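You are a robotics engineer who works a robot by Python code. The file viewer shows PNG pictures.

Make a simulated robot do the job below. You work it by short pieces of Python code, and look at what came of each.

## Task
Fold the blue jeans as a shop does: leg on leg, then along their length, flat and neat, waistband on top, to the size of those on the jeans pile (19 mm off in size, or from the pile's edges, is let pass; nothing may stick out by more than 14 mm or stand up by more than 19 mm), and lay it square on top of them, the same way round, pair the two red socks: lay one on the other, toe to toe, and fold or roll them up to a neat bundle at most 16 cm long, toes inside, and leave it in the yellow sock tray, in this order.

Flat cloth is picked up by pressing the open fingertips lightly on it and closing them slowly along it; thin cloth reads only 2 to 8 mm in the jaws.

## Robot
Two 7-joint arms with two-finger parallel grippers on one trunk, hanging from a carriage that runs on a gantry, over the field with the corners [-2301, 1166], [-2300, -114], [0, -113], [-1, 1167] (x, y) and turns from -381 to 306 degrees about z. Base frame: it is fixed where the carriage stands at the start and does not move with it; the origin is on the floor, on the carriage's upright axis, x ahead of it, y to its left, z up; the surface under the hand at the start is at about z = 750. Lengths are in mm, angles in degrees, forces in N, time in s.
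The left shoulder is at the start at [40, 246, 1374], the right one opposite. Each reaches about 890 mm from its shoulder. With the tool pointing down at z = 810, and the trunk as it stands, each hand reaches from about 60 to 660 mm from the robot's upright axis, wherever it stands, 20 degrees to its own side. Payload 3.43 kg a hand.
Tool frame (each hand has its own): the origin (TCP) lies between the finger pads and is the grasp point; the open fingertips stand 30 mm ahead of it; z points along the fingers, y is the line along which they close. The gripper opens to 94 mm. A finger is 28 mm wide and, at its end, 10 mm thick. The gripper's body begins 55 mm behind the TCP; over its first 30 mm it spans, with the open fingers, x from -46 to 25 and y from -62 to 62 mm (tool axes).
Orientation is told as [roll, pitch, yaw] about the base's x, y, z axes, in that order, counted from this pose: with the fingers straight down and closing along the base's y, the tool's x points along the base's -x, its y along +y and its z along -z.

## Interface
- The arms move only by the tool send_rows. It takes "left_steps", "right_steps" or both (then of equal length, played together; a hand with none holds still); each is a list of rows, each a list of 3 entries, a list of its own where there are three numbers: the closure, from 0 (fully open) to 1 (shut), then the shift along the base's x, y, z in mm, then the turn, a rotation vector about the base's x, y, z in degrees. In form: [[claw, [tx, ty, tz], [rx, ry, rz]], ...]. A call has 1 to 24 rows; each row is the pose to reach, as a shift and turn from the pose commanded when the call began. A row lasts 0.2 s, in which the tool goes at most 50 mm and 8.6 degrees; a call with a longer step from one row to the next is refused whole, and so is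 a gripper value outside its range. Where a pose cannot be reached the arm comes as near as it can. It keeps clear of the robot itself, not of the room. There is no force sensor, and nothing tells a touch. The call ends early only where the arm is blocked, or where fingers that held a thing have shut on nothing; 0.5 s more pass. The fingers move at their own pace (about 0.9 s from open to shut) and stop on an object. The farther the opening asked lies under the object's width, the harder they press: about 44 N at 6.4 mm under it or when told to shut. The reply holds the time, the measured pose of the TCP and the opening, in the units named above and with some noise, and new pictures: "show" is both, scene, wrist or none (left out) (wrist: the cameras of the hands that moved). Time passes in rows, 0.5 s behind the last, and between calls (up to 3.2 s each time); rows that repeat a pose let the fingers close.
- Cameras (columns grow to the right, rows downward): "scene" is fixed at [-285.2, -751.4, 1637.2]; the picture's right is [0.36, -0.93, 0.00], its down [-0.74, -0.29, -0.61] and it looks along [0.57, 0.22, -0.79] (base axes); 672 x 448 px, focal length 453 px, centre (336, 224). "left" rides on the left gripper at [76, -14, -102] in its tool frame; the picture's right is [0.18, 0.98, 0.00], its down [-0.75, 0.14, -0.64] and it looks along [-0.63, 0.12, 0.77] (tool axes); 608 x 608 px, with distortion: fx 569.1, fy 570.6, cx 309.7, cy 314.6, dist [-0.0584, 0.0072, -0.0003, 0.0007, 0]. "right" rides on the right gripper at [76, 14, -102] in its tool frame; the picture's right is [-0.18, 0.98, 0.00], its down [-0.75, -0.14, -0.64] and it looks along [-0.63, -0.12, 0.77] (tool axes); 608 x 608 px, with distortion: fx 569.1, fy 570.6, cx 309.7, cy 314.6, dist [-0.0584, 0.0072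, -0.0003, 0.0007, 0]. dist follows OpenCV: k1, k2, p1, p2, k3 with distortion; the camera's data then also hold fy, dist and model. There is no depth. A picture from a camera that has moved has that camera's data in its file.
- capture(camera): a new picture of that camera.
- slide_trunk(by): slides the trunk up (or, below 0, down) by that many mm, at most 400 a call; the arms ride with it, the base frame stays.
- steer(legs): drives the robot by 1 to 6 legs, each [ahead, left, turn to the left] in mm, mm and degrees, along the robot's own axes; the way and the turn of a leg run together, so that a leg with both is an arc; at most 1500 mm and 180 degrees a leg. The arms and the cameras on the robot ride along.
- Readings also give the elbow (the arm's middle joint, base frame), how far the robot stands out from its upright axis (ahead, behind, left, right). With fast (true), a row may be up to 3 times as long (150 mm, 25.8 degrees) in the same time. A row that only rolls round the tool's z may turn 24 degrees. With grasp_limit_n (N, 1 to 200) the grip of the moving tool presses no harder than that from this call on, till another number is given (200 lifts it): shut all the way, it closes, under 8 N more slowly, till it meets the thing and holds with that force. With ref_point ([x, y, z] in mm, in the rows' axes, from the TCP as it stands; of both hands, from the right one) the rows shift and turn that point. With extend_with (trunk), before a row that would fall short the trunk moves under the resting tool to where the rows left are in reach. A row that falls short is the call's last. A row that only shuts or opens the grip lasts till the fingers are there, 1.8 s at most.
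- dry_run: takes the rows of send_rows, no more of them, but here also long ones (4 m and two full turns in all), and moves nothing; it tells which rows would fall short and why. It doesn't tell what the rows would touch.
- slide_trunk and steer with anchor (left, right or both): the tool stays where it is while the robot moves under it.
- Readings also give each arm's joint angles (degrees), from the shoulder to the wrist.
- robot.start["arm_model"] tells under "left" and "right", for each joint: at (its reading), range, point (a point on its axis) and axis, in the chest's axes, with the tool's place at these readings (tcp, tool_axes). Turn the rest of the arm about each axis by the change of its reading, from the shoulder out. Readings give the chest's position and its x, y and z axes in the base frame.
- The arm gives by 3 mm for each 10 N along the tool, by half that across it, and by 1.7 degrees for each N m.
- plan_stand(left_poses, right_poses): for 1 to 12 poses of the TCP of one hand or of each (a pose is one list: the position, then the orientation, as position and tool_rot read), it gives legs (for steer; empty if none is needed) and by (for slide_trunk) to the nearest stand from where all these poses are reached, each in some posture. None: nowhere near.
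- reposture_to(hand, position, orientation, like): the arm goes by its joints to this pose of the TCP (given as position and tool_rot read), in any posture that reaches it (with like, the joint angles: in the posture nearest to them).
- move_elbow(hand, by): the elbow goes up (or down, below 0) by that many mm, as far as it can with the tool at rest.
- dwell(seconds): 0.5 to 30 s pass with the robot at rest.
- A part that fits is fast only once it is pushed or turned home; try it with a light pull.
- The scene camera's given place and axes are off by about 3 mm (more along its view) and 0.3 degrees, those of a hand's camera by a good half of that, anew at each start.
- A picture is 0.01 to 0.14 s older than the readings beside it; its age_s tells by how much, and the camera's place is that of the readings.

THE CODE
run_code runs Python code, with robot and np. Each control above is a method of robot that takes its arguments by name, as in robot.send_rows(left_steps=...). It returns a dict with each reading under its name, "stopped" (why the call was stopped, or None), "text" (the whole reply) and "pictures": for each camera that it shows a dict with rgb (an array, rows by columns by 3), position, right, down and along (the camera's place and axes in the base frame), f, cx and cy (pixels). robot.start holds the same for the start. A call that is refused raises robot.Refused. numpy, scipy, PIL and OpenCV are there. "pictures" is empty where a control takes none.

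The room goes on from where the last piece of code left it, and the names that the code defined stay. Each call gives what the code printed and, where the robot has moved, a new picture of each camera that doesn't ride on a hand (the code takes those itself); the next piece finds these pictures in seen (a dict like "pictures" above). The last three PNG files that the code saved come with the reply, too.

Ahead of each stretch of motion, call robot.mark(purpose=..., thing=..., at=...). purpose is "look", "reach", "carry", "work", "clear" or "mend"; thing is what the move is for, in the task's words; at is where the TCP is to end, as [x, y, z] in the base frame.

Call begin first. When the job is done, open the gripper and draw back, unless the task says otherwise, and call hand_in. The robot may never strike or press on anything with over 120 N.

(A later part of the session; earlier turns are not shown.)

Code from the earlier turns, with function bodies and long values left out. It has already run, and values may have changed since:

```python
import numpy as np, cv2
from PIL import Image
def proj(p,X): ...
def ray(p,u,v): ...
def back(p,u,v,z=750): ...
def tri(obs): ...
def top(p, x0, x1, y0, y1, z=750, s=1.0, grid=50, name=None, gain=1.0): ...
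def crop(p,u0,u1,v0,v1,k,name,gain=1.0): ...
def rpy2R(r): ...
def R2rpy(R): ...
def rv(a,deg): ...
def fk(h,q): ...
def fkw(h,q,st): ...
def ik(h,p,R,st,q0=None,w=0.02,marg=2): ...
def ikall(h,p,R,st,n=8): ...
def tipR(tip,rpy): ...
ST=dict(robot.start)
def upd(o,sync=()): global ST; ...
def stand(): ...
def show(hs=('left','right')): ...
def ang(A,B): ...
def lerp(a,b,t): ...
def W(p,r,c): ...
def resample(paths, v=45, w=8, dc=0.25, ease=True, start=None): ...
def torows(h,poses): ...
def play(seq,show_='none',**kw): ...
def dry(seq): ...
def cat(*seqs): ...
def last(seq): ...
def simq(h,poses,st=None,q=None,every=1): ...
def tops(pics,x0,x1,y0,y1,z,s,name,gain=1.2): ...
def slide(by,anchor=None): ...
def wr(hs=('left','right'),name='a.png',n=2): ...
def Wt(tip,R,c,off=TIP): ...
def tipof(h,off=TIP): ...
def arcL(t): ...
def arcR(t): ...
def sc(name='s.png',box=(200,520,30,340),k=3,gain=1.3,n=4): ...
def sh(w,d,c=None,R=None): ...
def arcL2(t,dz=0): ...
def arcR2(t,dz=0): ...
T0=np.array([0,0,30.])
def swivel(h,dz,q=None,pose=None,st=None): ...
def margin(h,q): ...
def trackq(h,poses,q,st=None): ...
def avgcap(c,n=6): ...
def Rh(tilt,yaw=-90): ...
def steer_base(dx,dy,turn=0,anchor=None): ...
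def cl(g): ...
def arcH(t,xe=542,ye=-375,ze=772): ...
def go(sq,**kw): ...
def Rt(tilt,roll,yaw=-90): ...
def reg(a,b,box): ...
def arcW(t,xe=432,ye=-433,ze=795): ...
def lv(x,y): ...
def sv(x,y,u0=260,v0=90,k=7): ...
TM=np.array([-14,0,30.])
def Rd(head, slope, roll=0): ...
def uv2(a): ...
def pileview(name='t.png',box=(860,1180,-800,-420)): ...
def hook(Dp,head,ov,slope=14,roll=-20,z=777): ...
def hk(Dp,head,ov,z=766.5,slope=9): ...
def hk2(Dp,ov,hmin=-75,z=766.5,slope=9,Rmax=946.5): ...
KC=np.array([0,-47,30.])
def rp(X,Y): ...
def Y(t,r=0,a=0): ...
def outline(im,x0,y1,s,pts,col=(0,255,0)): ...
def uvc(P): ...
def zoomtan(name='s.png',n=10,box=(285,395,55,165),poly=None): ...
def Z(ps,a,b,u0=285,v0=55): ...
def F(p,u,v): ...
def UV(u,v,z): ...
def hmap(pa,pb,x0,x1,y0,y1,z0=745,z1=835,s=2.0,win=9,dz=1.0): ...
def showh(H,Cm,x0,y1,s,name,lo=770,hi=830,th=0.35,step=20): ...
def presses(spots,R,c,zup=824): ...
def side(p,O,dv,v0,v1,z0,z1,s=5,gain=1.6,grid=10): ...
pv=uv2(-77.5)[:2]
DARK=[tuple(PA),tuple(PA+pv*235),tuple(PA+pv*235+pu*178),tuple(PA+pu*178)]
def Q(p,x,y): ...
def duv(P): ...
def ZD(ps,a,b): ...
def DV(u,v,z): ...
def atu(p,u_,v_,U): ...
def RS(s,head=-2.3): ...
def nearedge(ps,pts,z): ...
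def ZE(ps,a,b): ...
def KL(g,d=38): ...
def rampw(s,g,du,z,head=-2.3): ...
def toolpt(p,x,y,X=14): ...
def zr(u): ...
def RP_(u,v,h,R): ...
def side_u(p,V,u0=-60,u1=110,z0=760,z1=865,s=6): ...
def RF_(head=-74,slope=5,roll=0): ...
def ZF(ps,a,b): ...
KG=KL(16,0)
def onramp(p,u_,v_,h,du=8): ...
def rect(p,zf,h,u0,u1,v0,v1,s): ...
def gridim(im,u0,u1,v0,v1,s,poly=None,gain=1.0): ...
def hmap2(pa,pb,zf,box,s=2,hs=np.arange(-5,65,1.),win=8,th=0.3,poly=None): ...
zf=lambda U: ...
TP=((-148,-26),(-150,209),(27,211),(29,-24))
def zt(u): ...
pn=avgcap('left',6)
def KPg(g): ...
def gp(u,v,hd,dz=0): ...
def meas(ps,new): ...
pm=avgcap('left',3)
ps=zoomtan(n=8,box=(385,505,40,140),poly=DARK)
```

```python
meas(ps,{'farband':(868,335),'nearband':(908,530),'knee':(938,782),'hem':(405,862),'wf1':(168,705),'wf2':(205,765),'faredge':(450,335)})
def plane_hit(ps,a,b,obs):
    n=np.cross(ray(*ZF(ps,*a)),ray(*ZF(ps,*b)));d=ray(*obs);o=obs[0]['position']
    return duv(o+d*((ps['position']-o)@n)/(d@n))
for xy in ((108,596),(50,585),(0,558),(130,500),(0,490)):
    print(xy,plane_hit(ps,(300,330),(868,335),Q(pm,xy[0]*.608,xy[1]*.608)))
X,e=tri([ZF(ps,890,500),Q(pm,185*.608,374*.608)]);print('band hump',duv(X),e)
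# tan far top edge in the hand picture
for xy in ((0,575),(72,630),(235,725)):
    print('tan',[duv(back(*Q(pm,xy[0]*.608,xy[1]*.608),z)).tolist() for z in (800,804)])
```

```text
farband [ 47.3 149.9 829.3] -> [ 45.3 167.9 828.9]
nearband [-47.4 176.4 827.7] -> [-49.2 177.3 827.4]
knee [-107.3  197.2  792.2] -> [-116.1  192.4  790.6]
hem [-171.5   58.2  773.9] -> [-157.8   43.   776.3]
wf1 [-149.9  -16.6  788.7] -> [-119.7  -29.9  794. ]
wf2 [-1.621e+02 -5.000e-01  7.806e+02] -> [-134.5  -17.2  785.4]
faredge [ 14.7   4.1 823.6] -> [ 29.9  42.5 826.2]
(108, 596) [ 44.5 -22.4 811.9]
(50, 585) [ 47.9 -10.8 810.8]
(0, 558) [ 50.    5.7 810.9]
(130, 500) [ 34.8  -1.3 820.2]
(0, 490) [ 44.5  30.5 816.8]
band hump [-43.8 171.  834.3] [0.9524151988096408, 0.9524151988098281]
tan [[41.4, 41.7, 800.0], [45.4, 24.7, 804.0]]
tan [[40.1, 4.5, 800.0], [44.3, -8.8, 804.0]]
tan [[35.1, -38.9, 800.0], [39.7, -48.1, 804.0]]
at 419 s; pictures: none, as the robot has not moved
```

```python
go(resample({'left':[gp(-5,-4,-86,0),gp(-16,-1,-88,-0.5)]},v=4,w=2.5)); show(['left'])
pm=avgcap('left',3); Image.fromarray(np.clip(255*(np.rot90(pm['rgb'],1)/255.)**0.6,0,255).astype(np.uint8)).resize((1000,1000),Image.BICUBIC).save('a.png')
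ps=zoomtan(n=8,box=(385,505,40,140),poly=DARK)
```

```text
dry 6 every row is in reach
t 420.6 stopped None stand [ 2.000e-01 -1.100e+02  9.589e+02 -1.008e+02]
  left [884.0, -519.4, 824.9] [80.1, 9.7, -178.3] gap 13.6 err [ 1.   1.  -0.3] q [107.4, 115.2, -107.0, 49.0, -14.9, 48.7, -28.7] el [568.0, -148.0, 915.0]
at 421 s; pictures: scene, a.png, s.png
```

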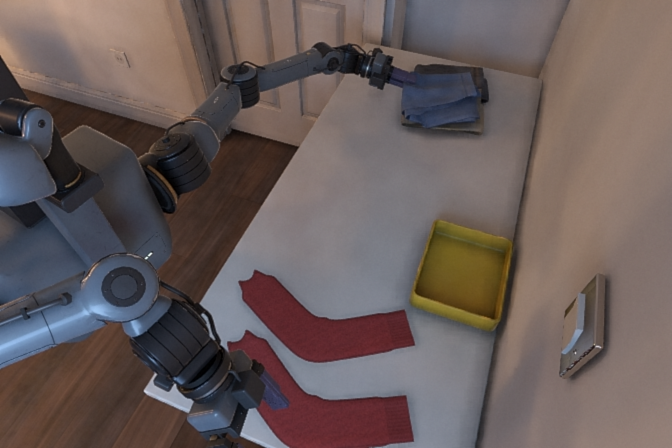

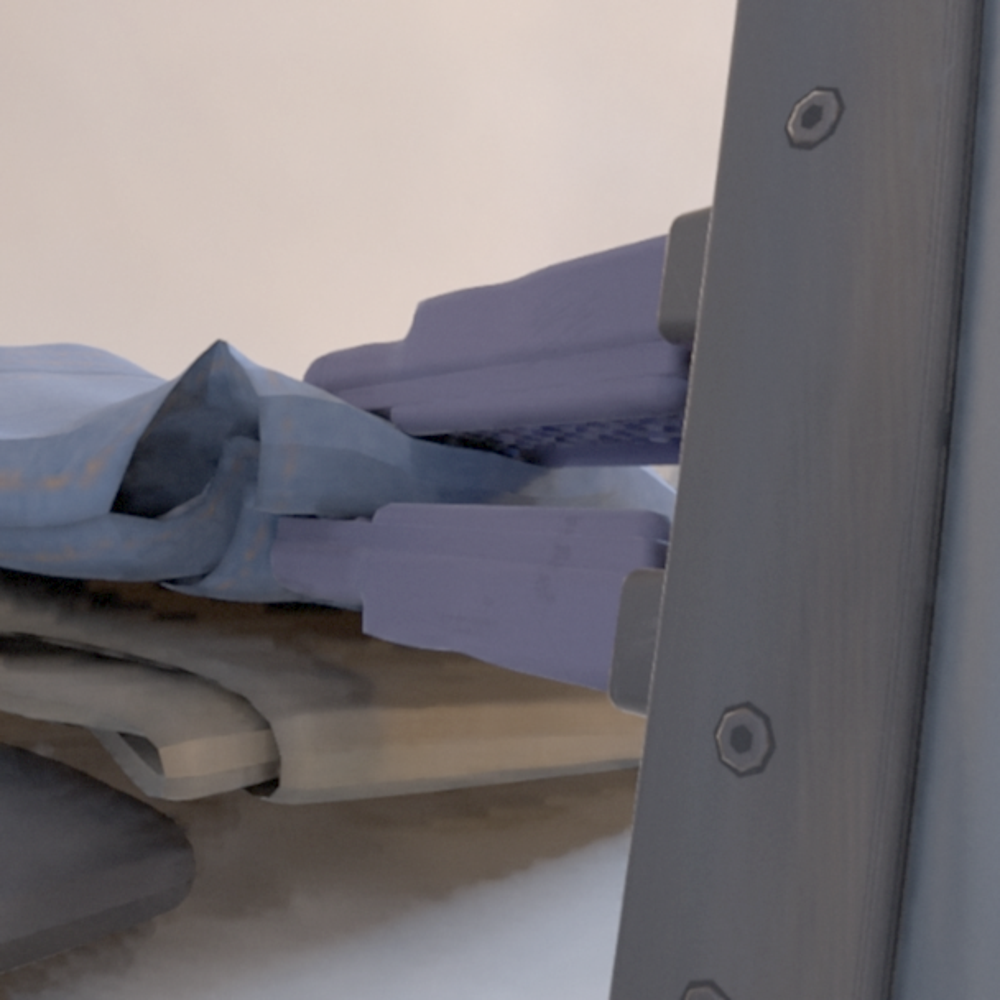

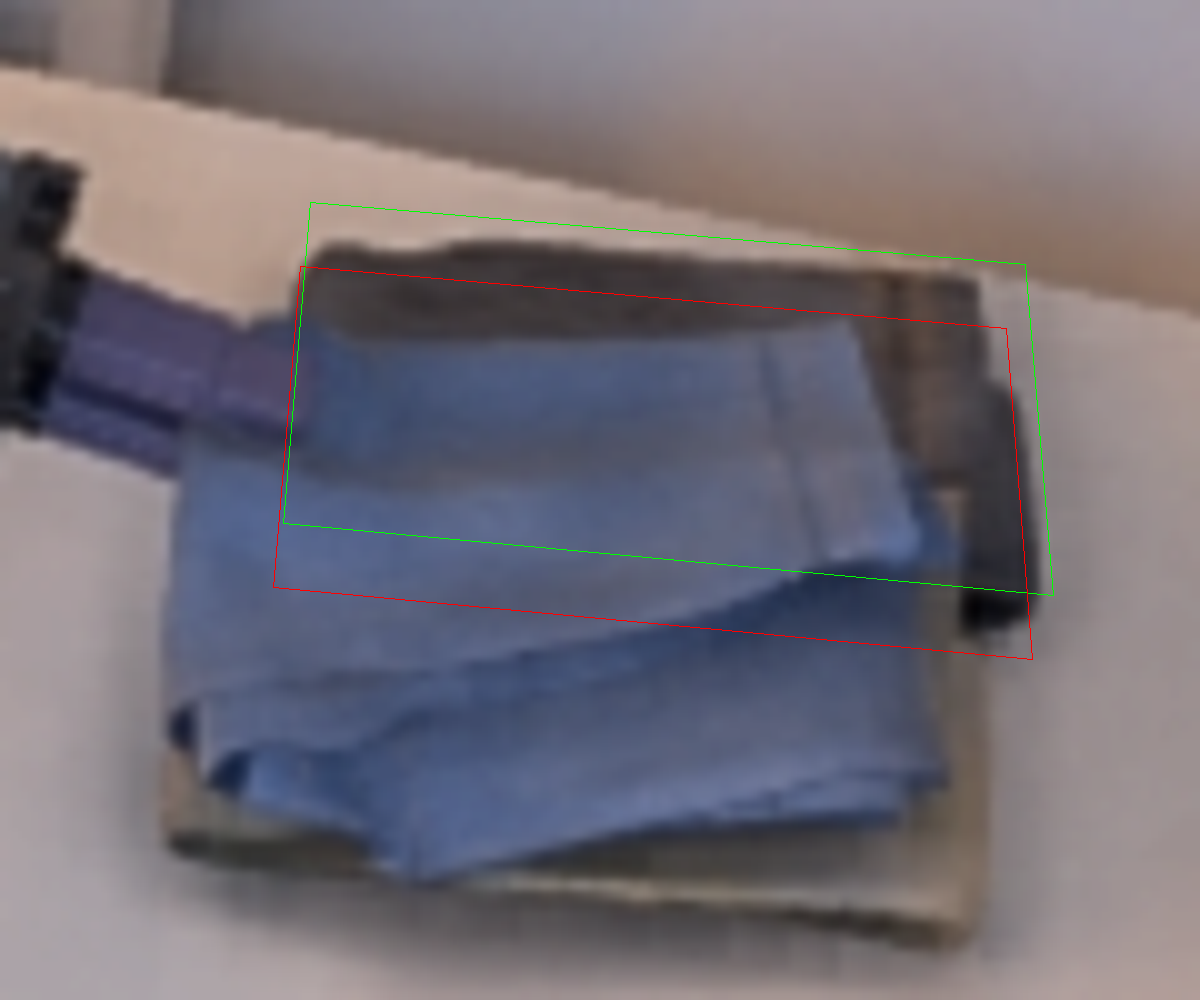

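```python
go(resample({'left':[gp(-8,-12,-70,-0.5)]},v=5,w=4))
ps=zoomtan('b.png',n=8,box=(385,505,40,140),poly=DARK)
robot.mark(purpose='clear',thing='blue jeans',at=[850,-470,865])
z0=812+0.175*13-0.5
wps=[Wt(DV(-8,-12,z0),RF_(-70,8,10),cl(17),KG),Wt(DV(-8,-12,z0-1.5),RF_(-70,10,10),0,KC)]
s1=resample({'left':wps},v=8,w=2,dc=0.1,ease=False)
wps=[Wt(DV(-8,-15,z0-3),RF_(-70,22,10),0,KC),Wt(DV(-9,-26,z0-4.5),RF_(-70,32,10),0,KC),Wt(DV(-11,-42,z0-9),RF_(-70,34,10),0,KC),Wt(DV(-16,-66,z0-9),RF_(-71,32,10),0,KC)]
s2=resample({'left':wps},v=8,w=4,start=last(s1))
go(cat(s1,s2),grasp_limit_n=200); show(['left'])
pm=avgcap('left',3); Image.fromarray(np.clip(255*(np.rot90(pm['rgb'],1)/255.)**0.6,0,255).astype(np.uint8)).resize((1000,1000),Image.BICUBIC).save('a.png')
ps=zoomtan(n=8,box=(385,505,40,140),poly=DARK)
```

```text
dry 6 every row is in reach
dry 22 every row is in reach
t 427.5 stopped None stand [-1.000e-01 -1.101e+02  9.595e+02 -1.008e+02]
  left [862.4, -485.9, 859.2] [58.7, 10.0, -160.9] gap 93.6 err [-0.1  0.7 -0.5] q [93.2, 125.1, -82.5, 76.0, -41.5, 8.8, -21.9] el [556.0, -85.0, 954.0]
at 428 s; pictures: scene, b.png, a.png, s.png
```

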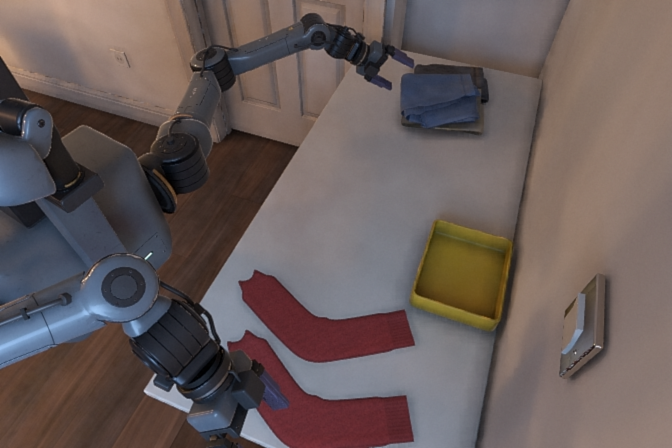

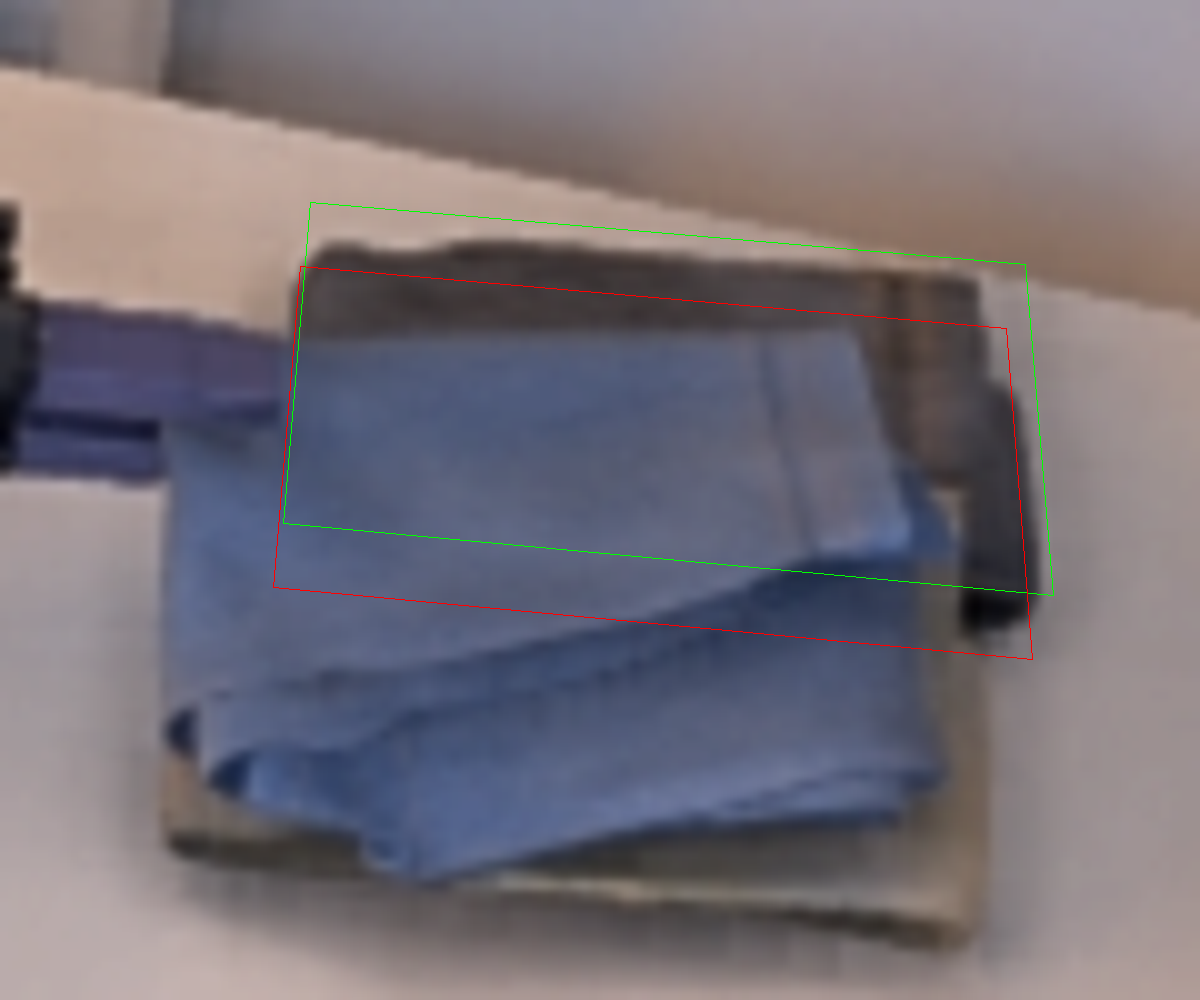

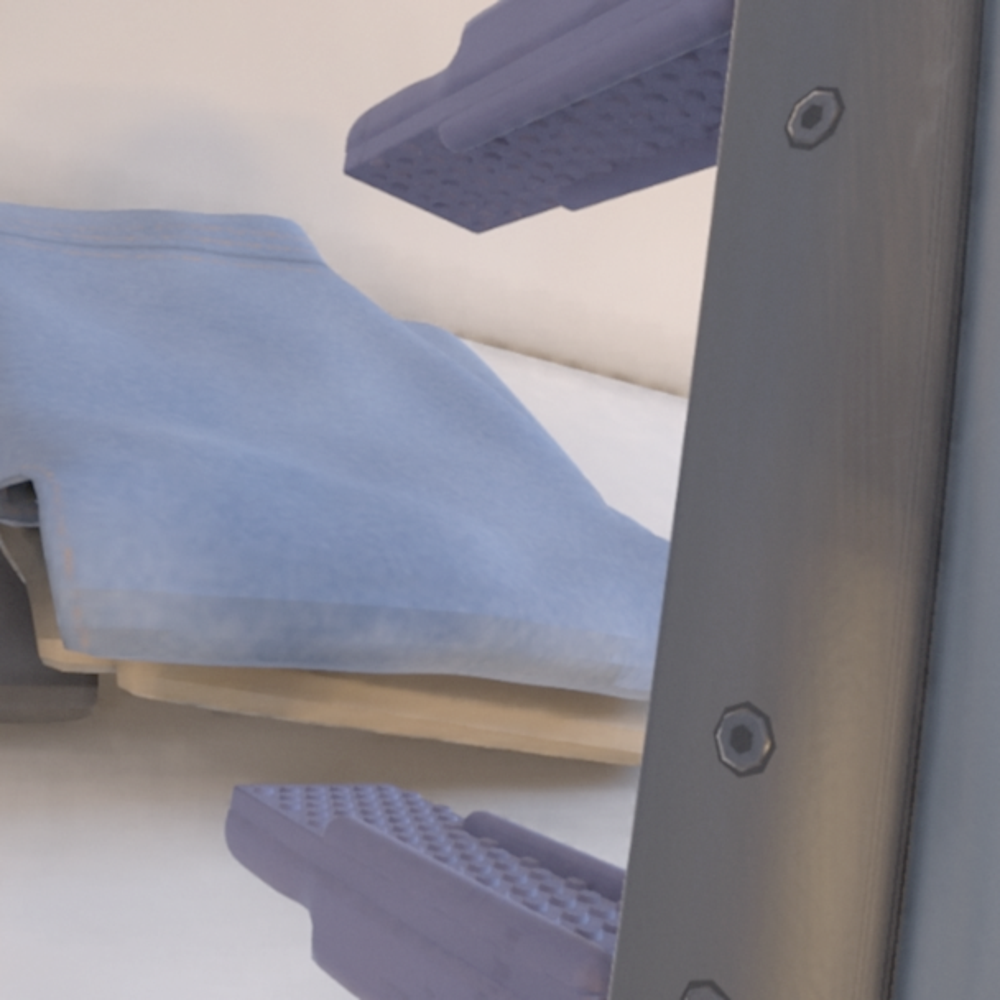

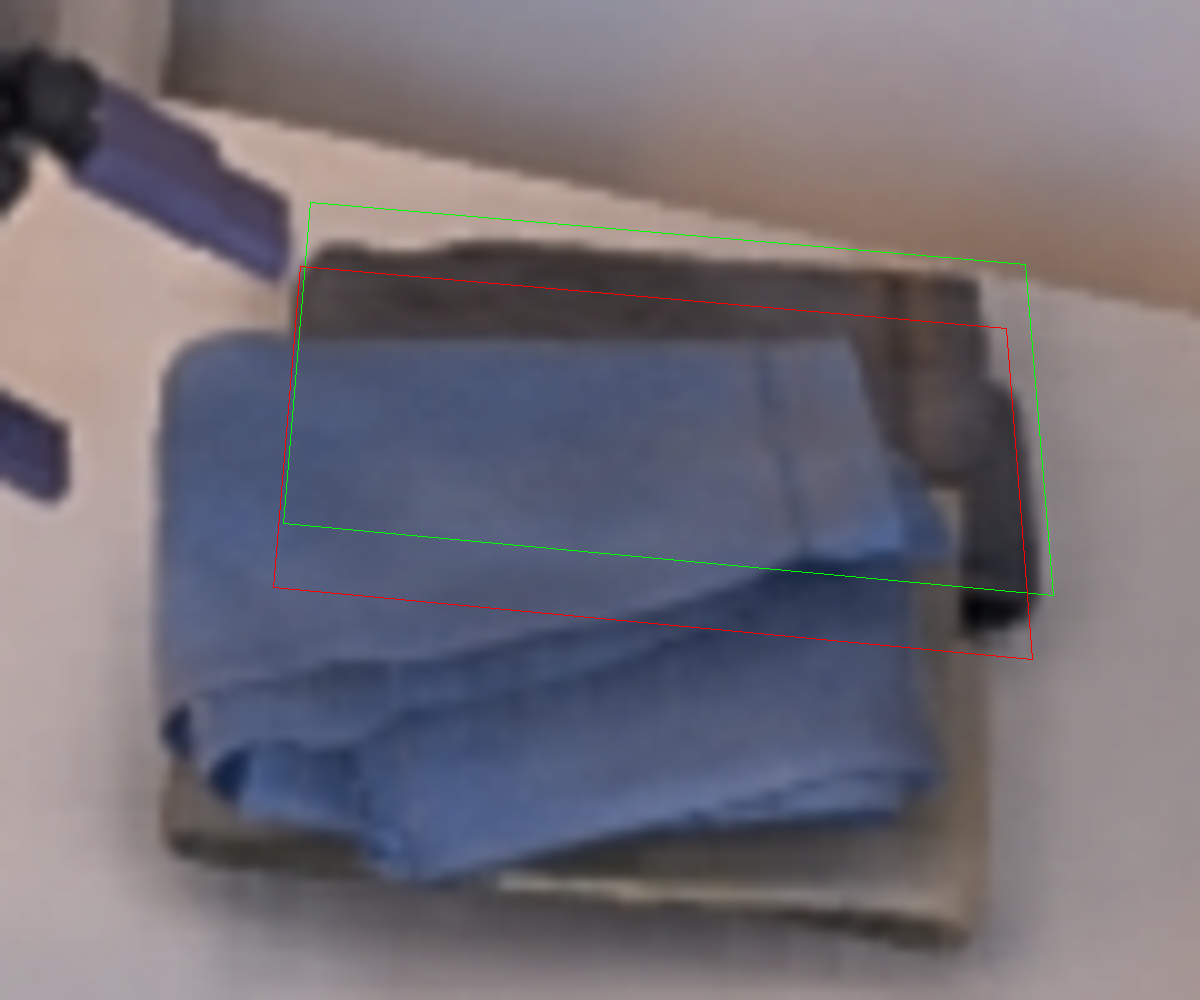

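```python
def RN(head=-77.5,slope=18,tilt=10): return rv(np.r_[pv,0],tilt)@Rd(head,slope,0)
robot.mark(purpose='mend',thing='blue jeans',at=[840,-500,815])
wps=[W(DV(-45,-70,890),Rd(-72,26,-45),0),W(DV(-55,-50,915),RN(-75,18,5),0)]
sq=resample({'left':wps},v=30,w=8)
nx=resample({'left':[Wt(DV(-54,-70,zt(-54)+8),RN(),0,T0),Wt(DV(-54,5,zt(-54)+8),RN(),0,T0)]},start=last(sq))
simq('left',cat(sq,nx)['left'],every=2); dry(cat(sq,nx))
```

```text
left 0 [ 861. -487.  863.] 0.0 0.0 [ 93. 126. -83.  77. -40.  10. -25.] [555. -82. 955.]
left 2 [ 853. -487.  875.] 0.0 0.0 [ 90. 127. -82.  78. -36.  13. -37.] [552. -74. 965.]
left 4 [ 845. -487.  887.] 0.0 0.0 [ 86. 128. -81.  79. -33.  18. -49.] [549. -69. 977.]
left 6 [ 842. -492.  895.] 0.0 0.0 [ 83. 129. -82.  81. -28.  19. -60.] [547. -65. 986.]
left 8 [ 840. -498.  902.] 0.0 0.0 [ 81. 129. -83.  82. -22.  19. -72.] [546. -64. 994.]
left 10 [ 839. -504.  910.] 0.0 0.0 [ 78. 129. -84.  82. -16.  20. -83.] [ 546.  -65. 1001.]
left 12 [ 837. -509.  915.] 0.0 0.0 [ 76. 129. -85.  82. -12.  21. -92.] [ 546.  -68. 1007.]
left 14 [ 832. -486.  863.] 0.0 0.0 [ 81. 132. -94.  84.  -6.  21. -97.] [540. -51. 989.]
left 16 [ 830. -479.  809.] 0.0 0.0 [  85.  131. -104.   83.   -0.   21. -102.] [542. -52. 968.]
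left 18 [ 843. -535.  809.] 0.0 0.0 [  87.  122. -104.   76.   -1.   20. -101.] [ 561. -100.  961.]
dry 19 every row is in reach
at 428 s; pictures: scene
```

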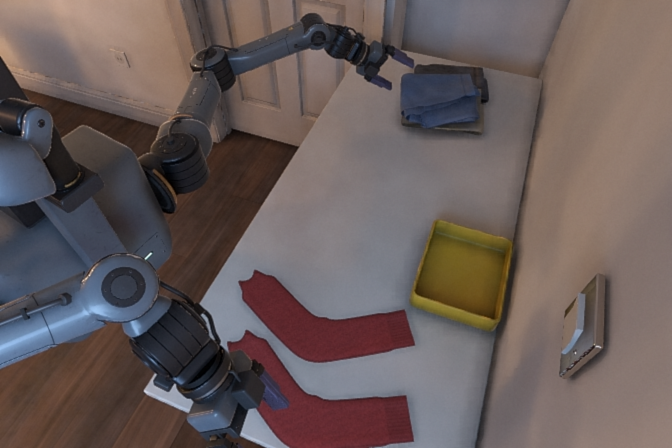

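```python
go(sq); show(['left'])
pT=avgcap('left',5); print(duv(pT['position']))
Image.fromarray(pT['rgb']).resize((1216,1216),Image.BICUBIC).save('a.png')
box=(-220,120,-100,280)
Image.fromarray(gridim(rect(pT,zf,12,*box,3).astype(float),*box,3,TP,1.1)).save('b.png')
```

```text
dry 13 every row is in reach
t 430.6 stopped None stand [-1.000e-01 -1.100e+02  9.600e+02 -1.008e+02]
  left [837.6, -508.6, 914.8] [-15.4, 71.4, 90.7] gap 93.6 err [ 0.1  0.5 -0.2] q [75.9, 129.4, -84.5, 82.0, -11.5, 20.7, -91.4] el [546.0, -67.0, 1009.0]
[ -52.9 -124.2 1019.1]
at 431 s; pictures: scene, a.png, b.png
```

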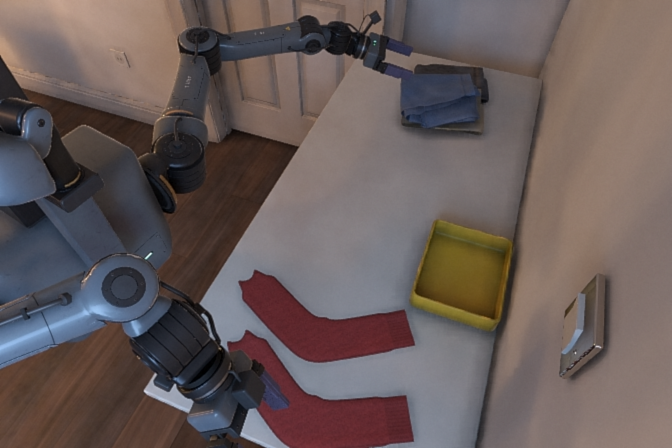

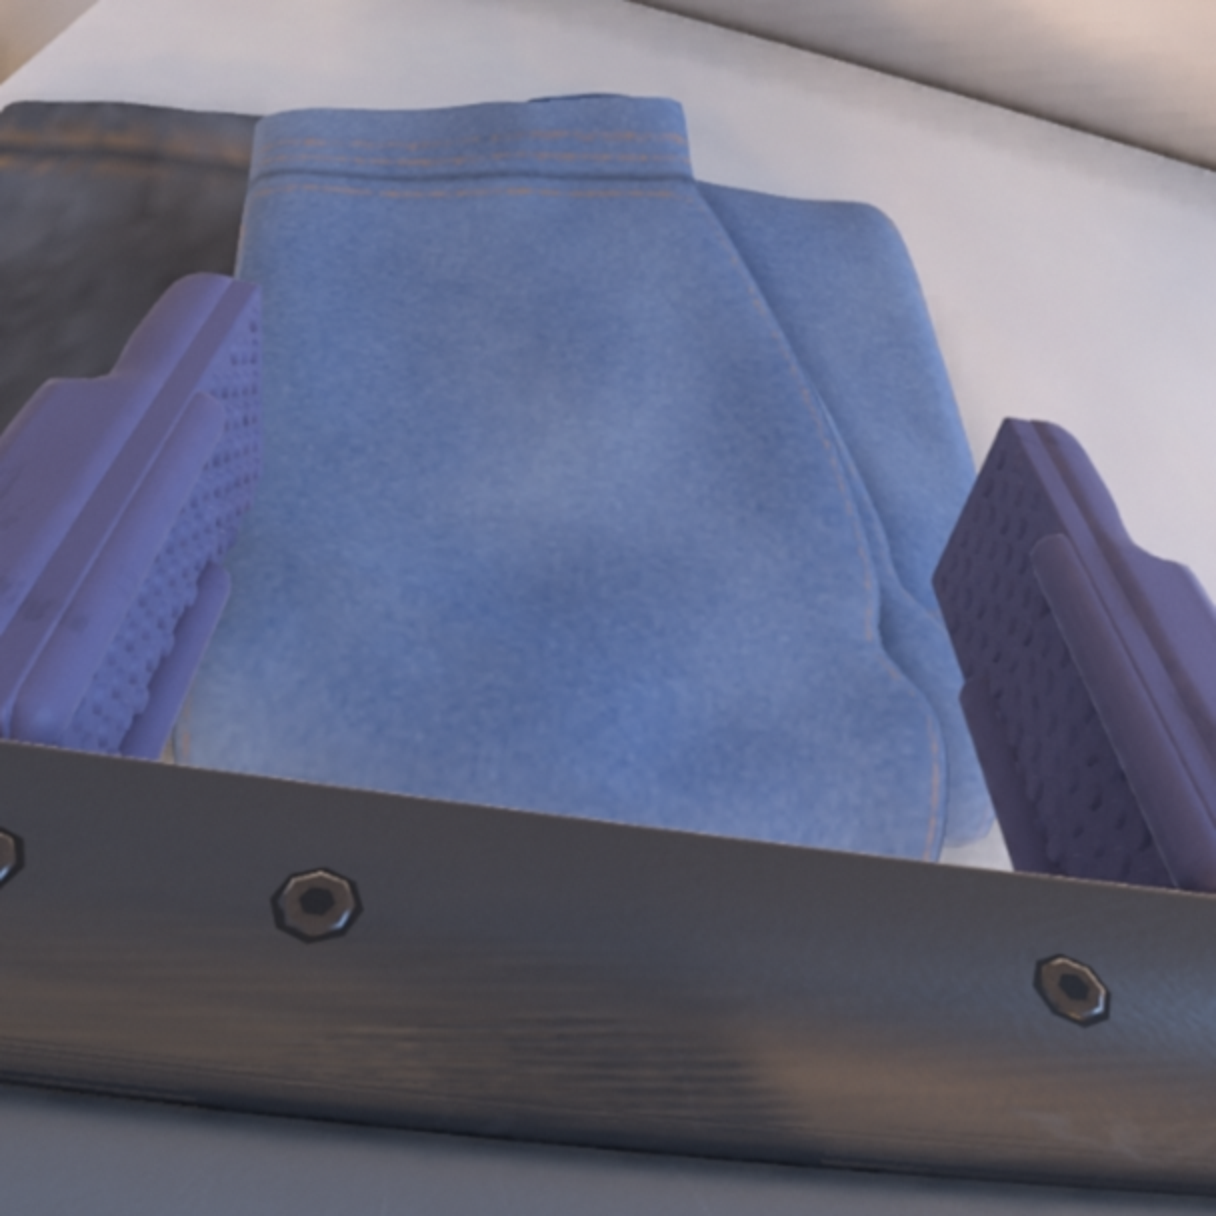

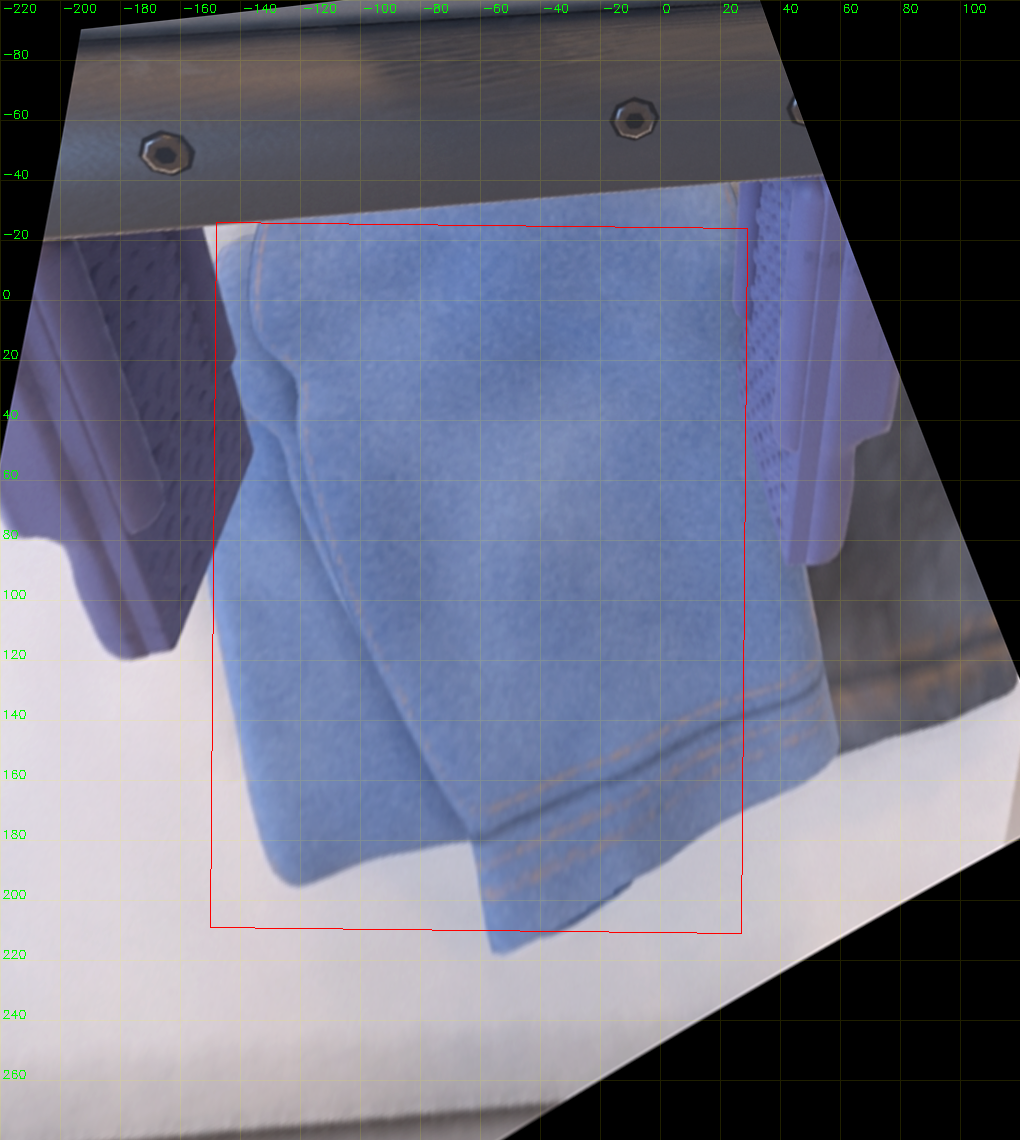

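```python
ps=zoomtan(n=12,box=(385,505,40,140),poly=DARK)
for k,a,b in (('farband',(258,120),(848,340)),('nearband',(683,101),(900,525)),('bandseam near',(694,180),(805,555)),('bandseam far',(250,182),(762,342)),('knee',(880,208),(942,772)),('wf2',(990,835),(212,780))):
    X,e=tri([(pT,a[0]/2-.25,a[1]/2-.25),ZF(ps,*b)]);d=duv(X);print(k,d,'h',round(d[2]-zt(d[0]),1),np.round(e,1))
```

```text
farband [ 66.6 165.9 812.2] h -0.4 [0.7 0.7]
nearband [-56.  173.  832.6] h 41.5 [0.8 0.8]
bandseam near [-62.2 148.  824.7] h 34.6 [0.1 0.1]
bandseam far [ 61.5 139.3 811.6] h -0.1 [1.2 1.2]
knee [-122.6  190.1  797.1] h 17.6 [2.2 2.2]
wf2 [-146.4  -16.3  789. ] h 13.7 [1.5 1.5]
at 431 s; pictures: s.png
```

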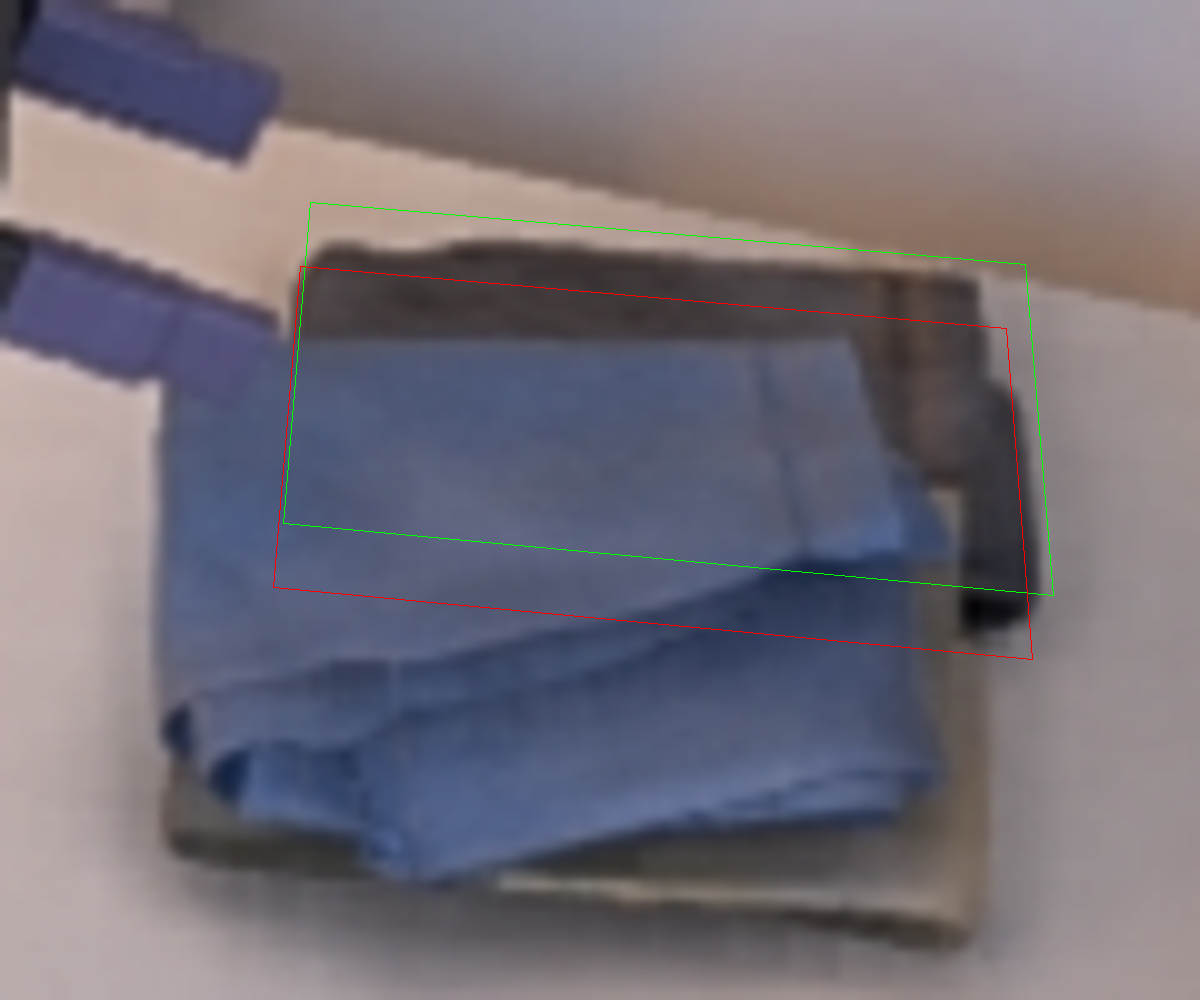

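```python
RP2=RN(-77.5,12,10)
def fp(u,v,dz=2.0): return Wt(DV(u,v,zt(u)+dz),RP2,0,TM)
go(resample({'left':[fp(-56,-62,30),fp(-56,-56,2)]},v=[30,12],w=6)); show(['left'])
pm=avgcap('left',4); Image.fromarray(pm['rgb']).resize((1216,1216),Image.BICUBIC).save('a.png')
print(duv(pm['position']))
for y in (-52,52): 
    P=np.array(ST['left_position'])+rpy2R(ST['left_tool_rot'])@np.array([-14,y,30.]);d=duv(P);print(d,d[2]-zt(d[0]))
```

```text
dry 7 every row is in reach
t 432.5 stopped None stand [ 1.000e-01 -1.100e+02  9.600e+02 -1.008e+02]
  left [826.0, -477.8, 812.3] [-39.8, 74.3, 64.2] gap 93.6 err [-0.1  0.6 -0.5] q [90.4, 132.4, -107.2, 83.6, 4.6, 22.3, -103.4] el [539.0, -44.0, 950.0]
[ -62.5 -166.9  908.7]
[ -4.6 -57.1 801.6] 1.455000000000041
[-107.   -56.3  783.6] 1.375
at 432 s; pictures: scene, a.png
```

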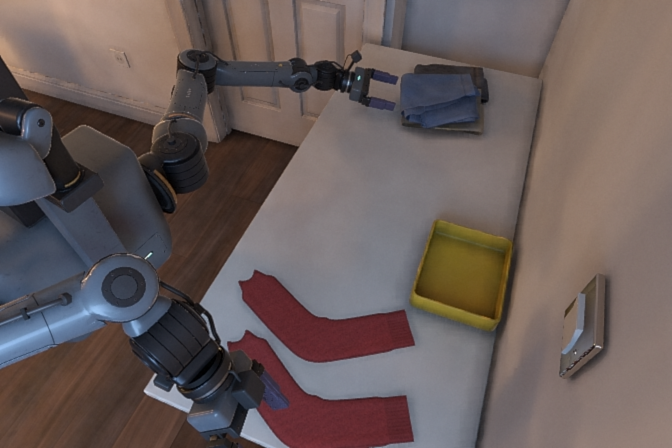

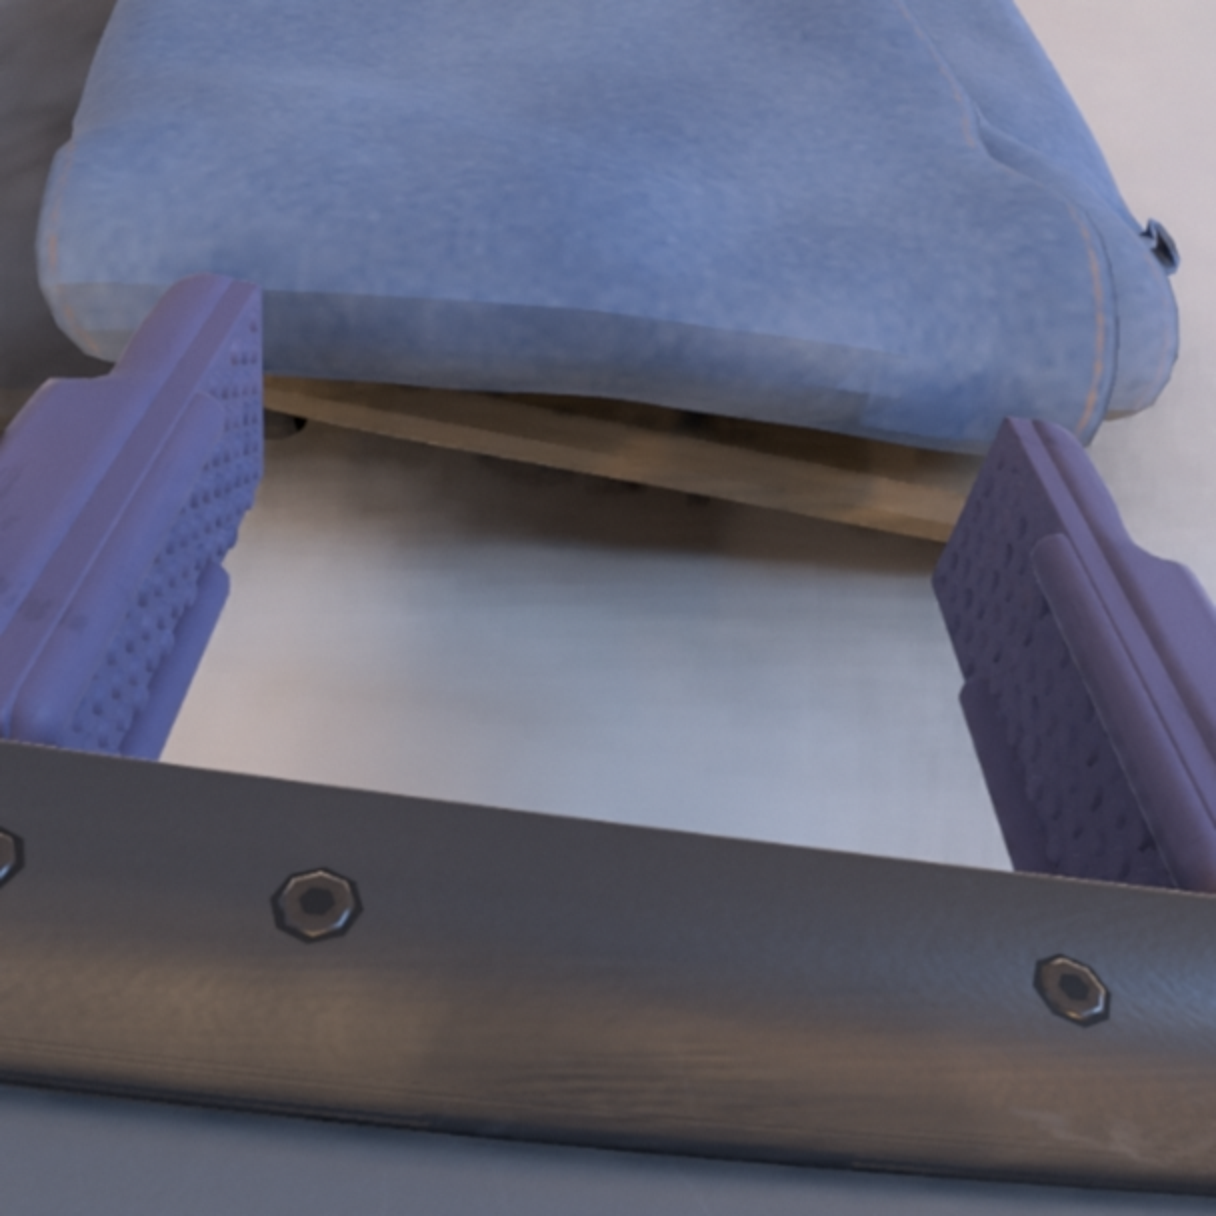

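```python
go(resample({'left':[fp(-56,-43,2.6),fp(-56,-29,2.6)]},v=[8,3.5])); show(['left'])
pm=avgcap('left',4); Image.fromarray(pm['rgb']).resize((1000,1000),Image.BICUBIC).save('a.png')
ps=zoomtan(n=8,box=(385,505,40,140),poly=DARK)
```

```text
dry 7 every row is in reach
t 434.2 stopped None stand [   0.  -109.9  960.  -100.8]
  left [832.0, -503.8, 812.8] [-39.7, 74.3, 64.4] gap 93.6 err [ 0.   1.  -0.6] q [90.9, 128.3, -107.3, 80.6, 4.4, 21.4, -102.6] el [548.0, -66.0, 948.0]
at 434 s; pictures: scene, a.png, s.png
```

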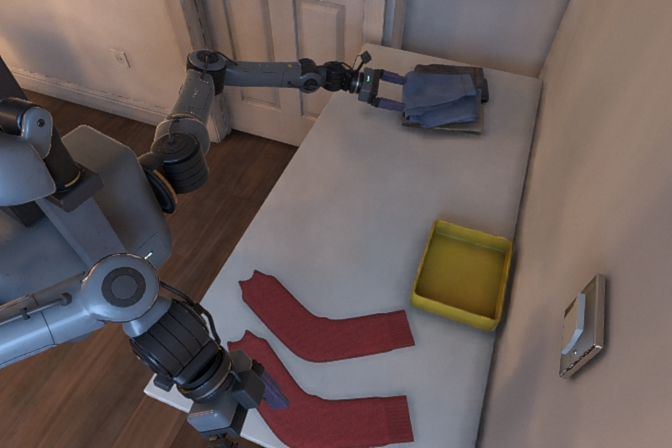

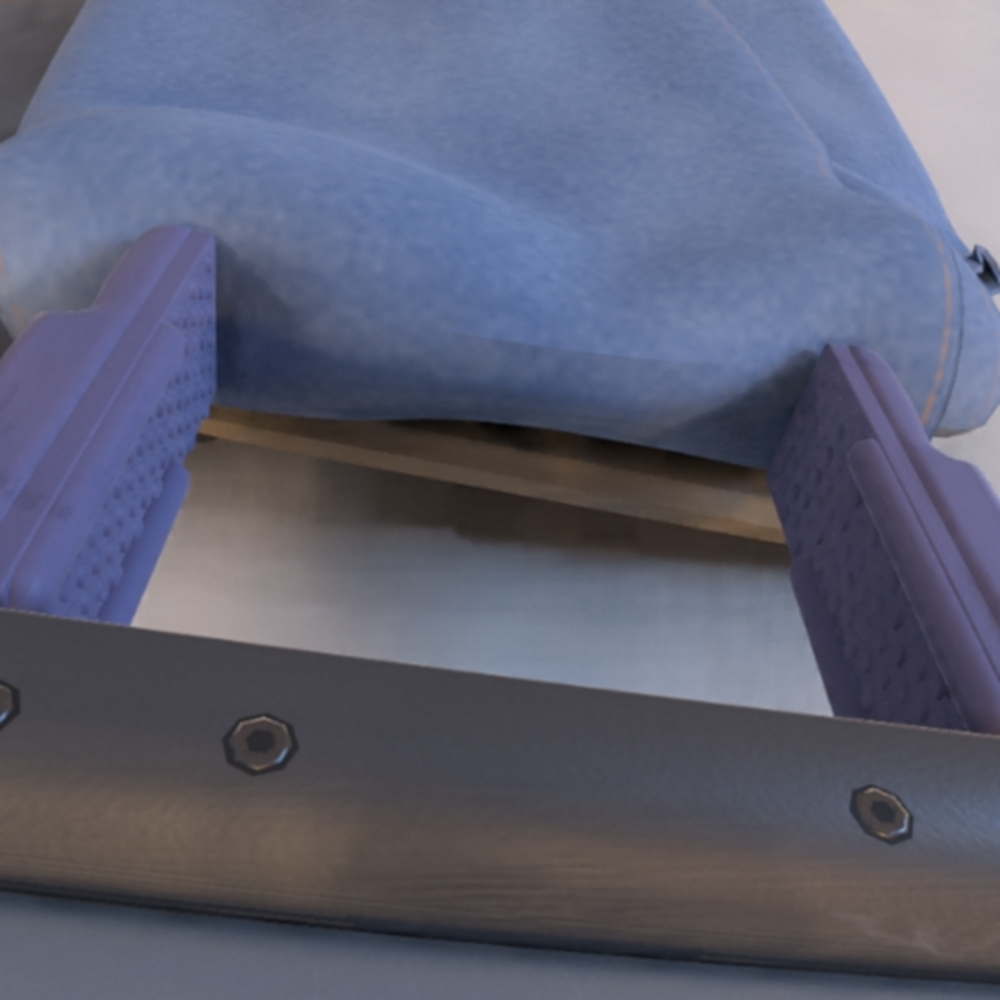

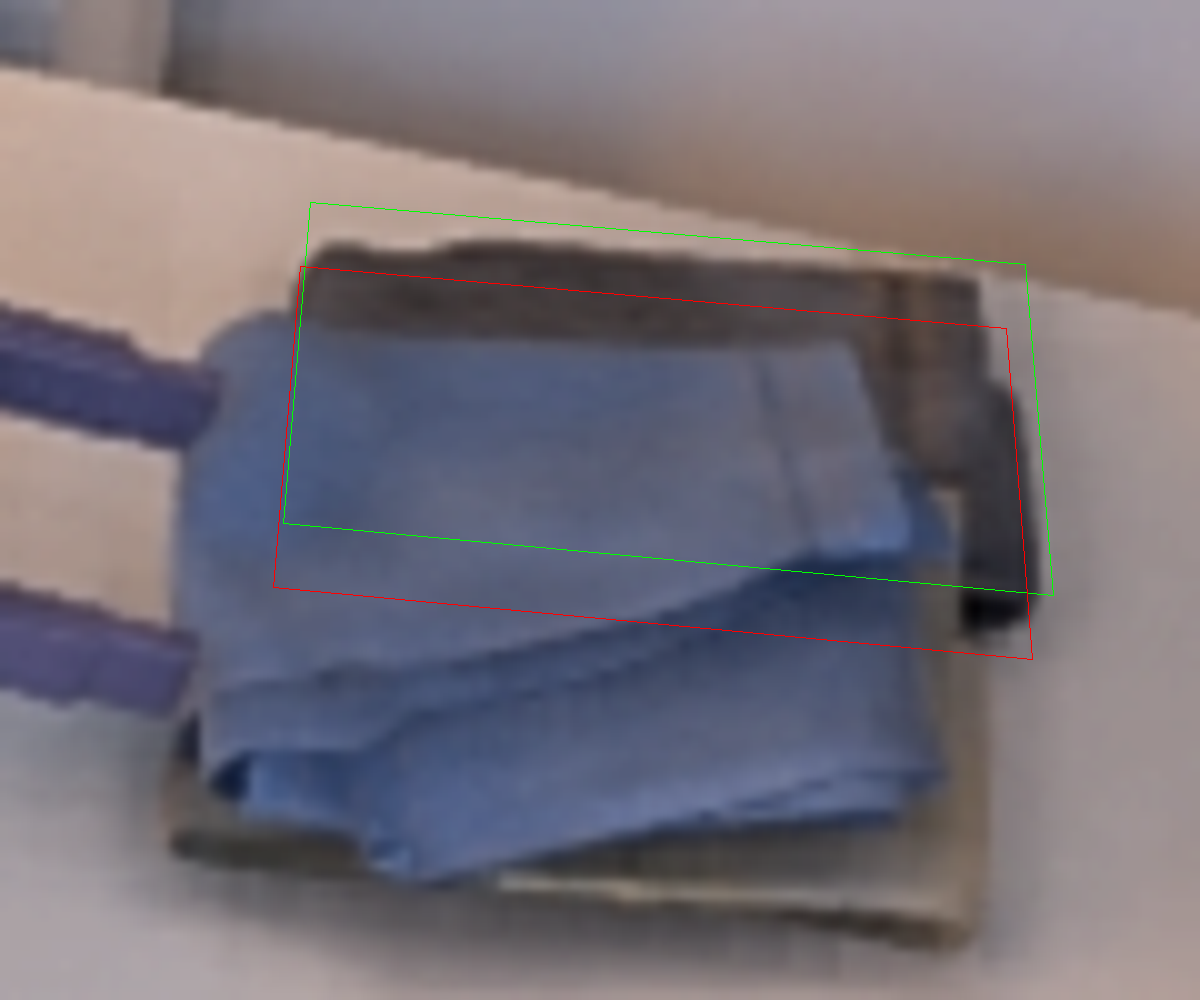

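```python
robot.mark(purpose='clear',thing='blue jeans',at=[826,-478,850])
go(resample({'left':[fp(-56,-48,3),fp(-60,-60,40)]},v=[10,25])); show(['left'])
pm=avgcap('left',4); Image.fromarray(pm['rgb']).resize((900,900),Image.BICUBIC).save('b.png')
Image.fromarray(np.clip(255*(np.rot90(pn['rgb'],1)/255.)**0.7,0,255).astype(np.uint8)).resize((1216,1216),Image.BICUBIC).save('a.png')
print(duv(pn['position']))
ps=zoomtan(n=8,box=(385,505,40,140),poly=DARK)
```

```text
dry 5 every row is in reach
t 435.6 stopped None stand [   0.  -110.1  959.  -100.8]
  left [821.4, -474.5, 849.7] [-39.8, 74.2, 63.9] gap 93.6 err [ 0.1  0.9 -0.4] q [86.3, 134.3, -100.6, 86.4, 1.4, 22.4, -101.5] el [534.0, -35.0, 967.0]
[-279.2   72.7  845.7]
at 436 s; pictures: scene, b.png, a.png, s.png
```

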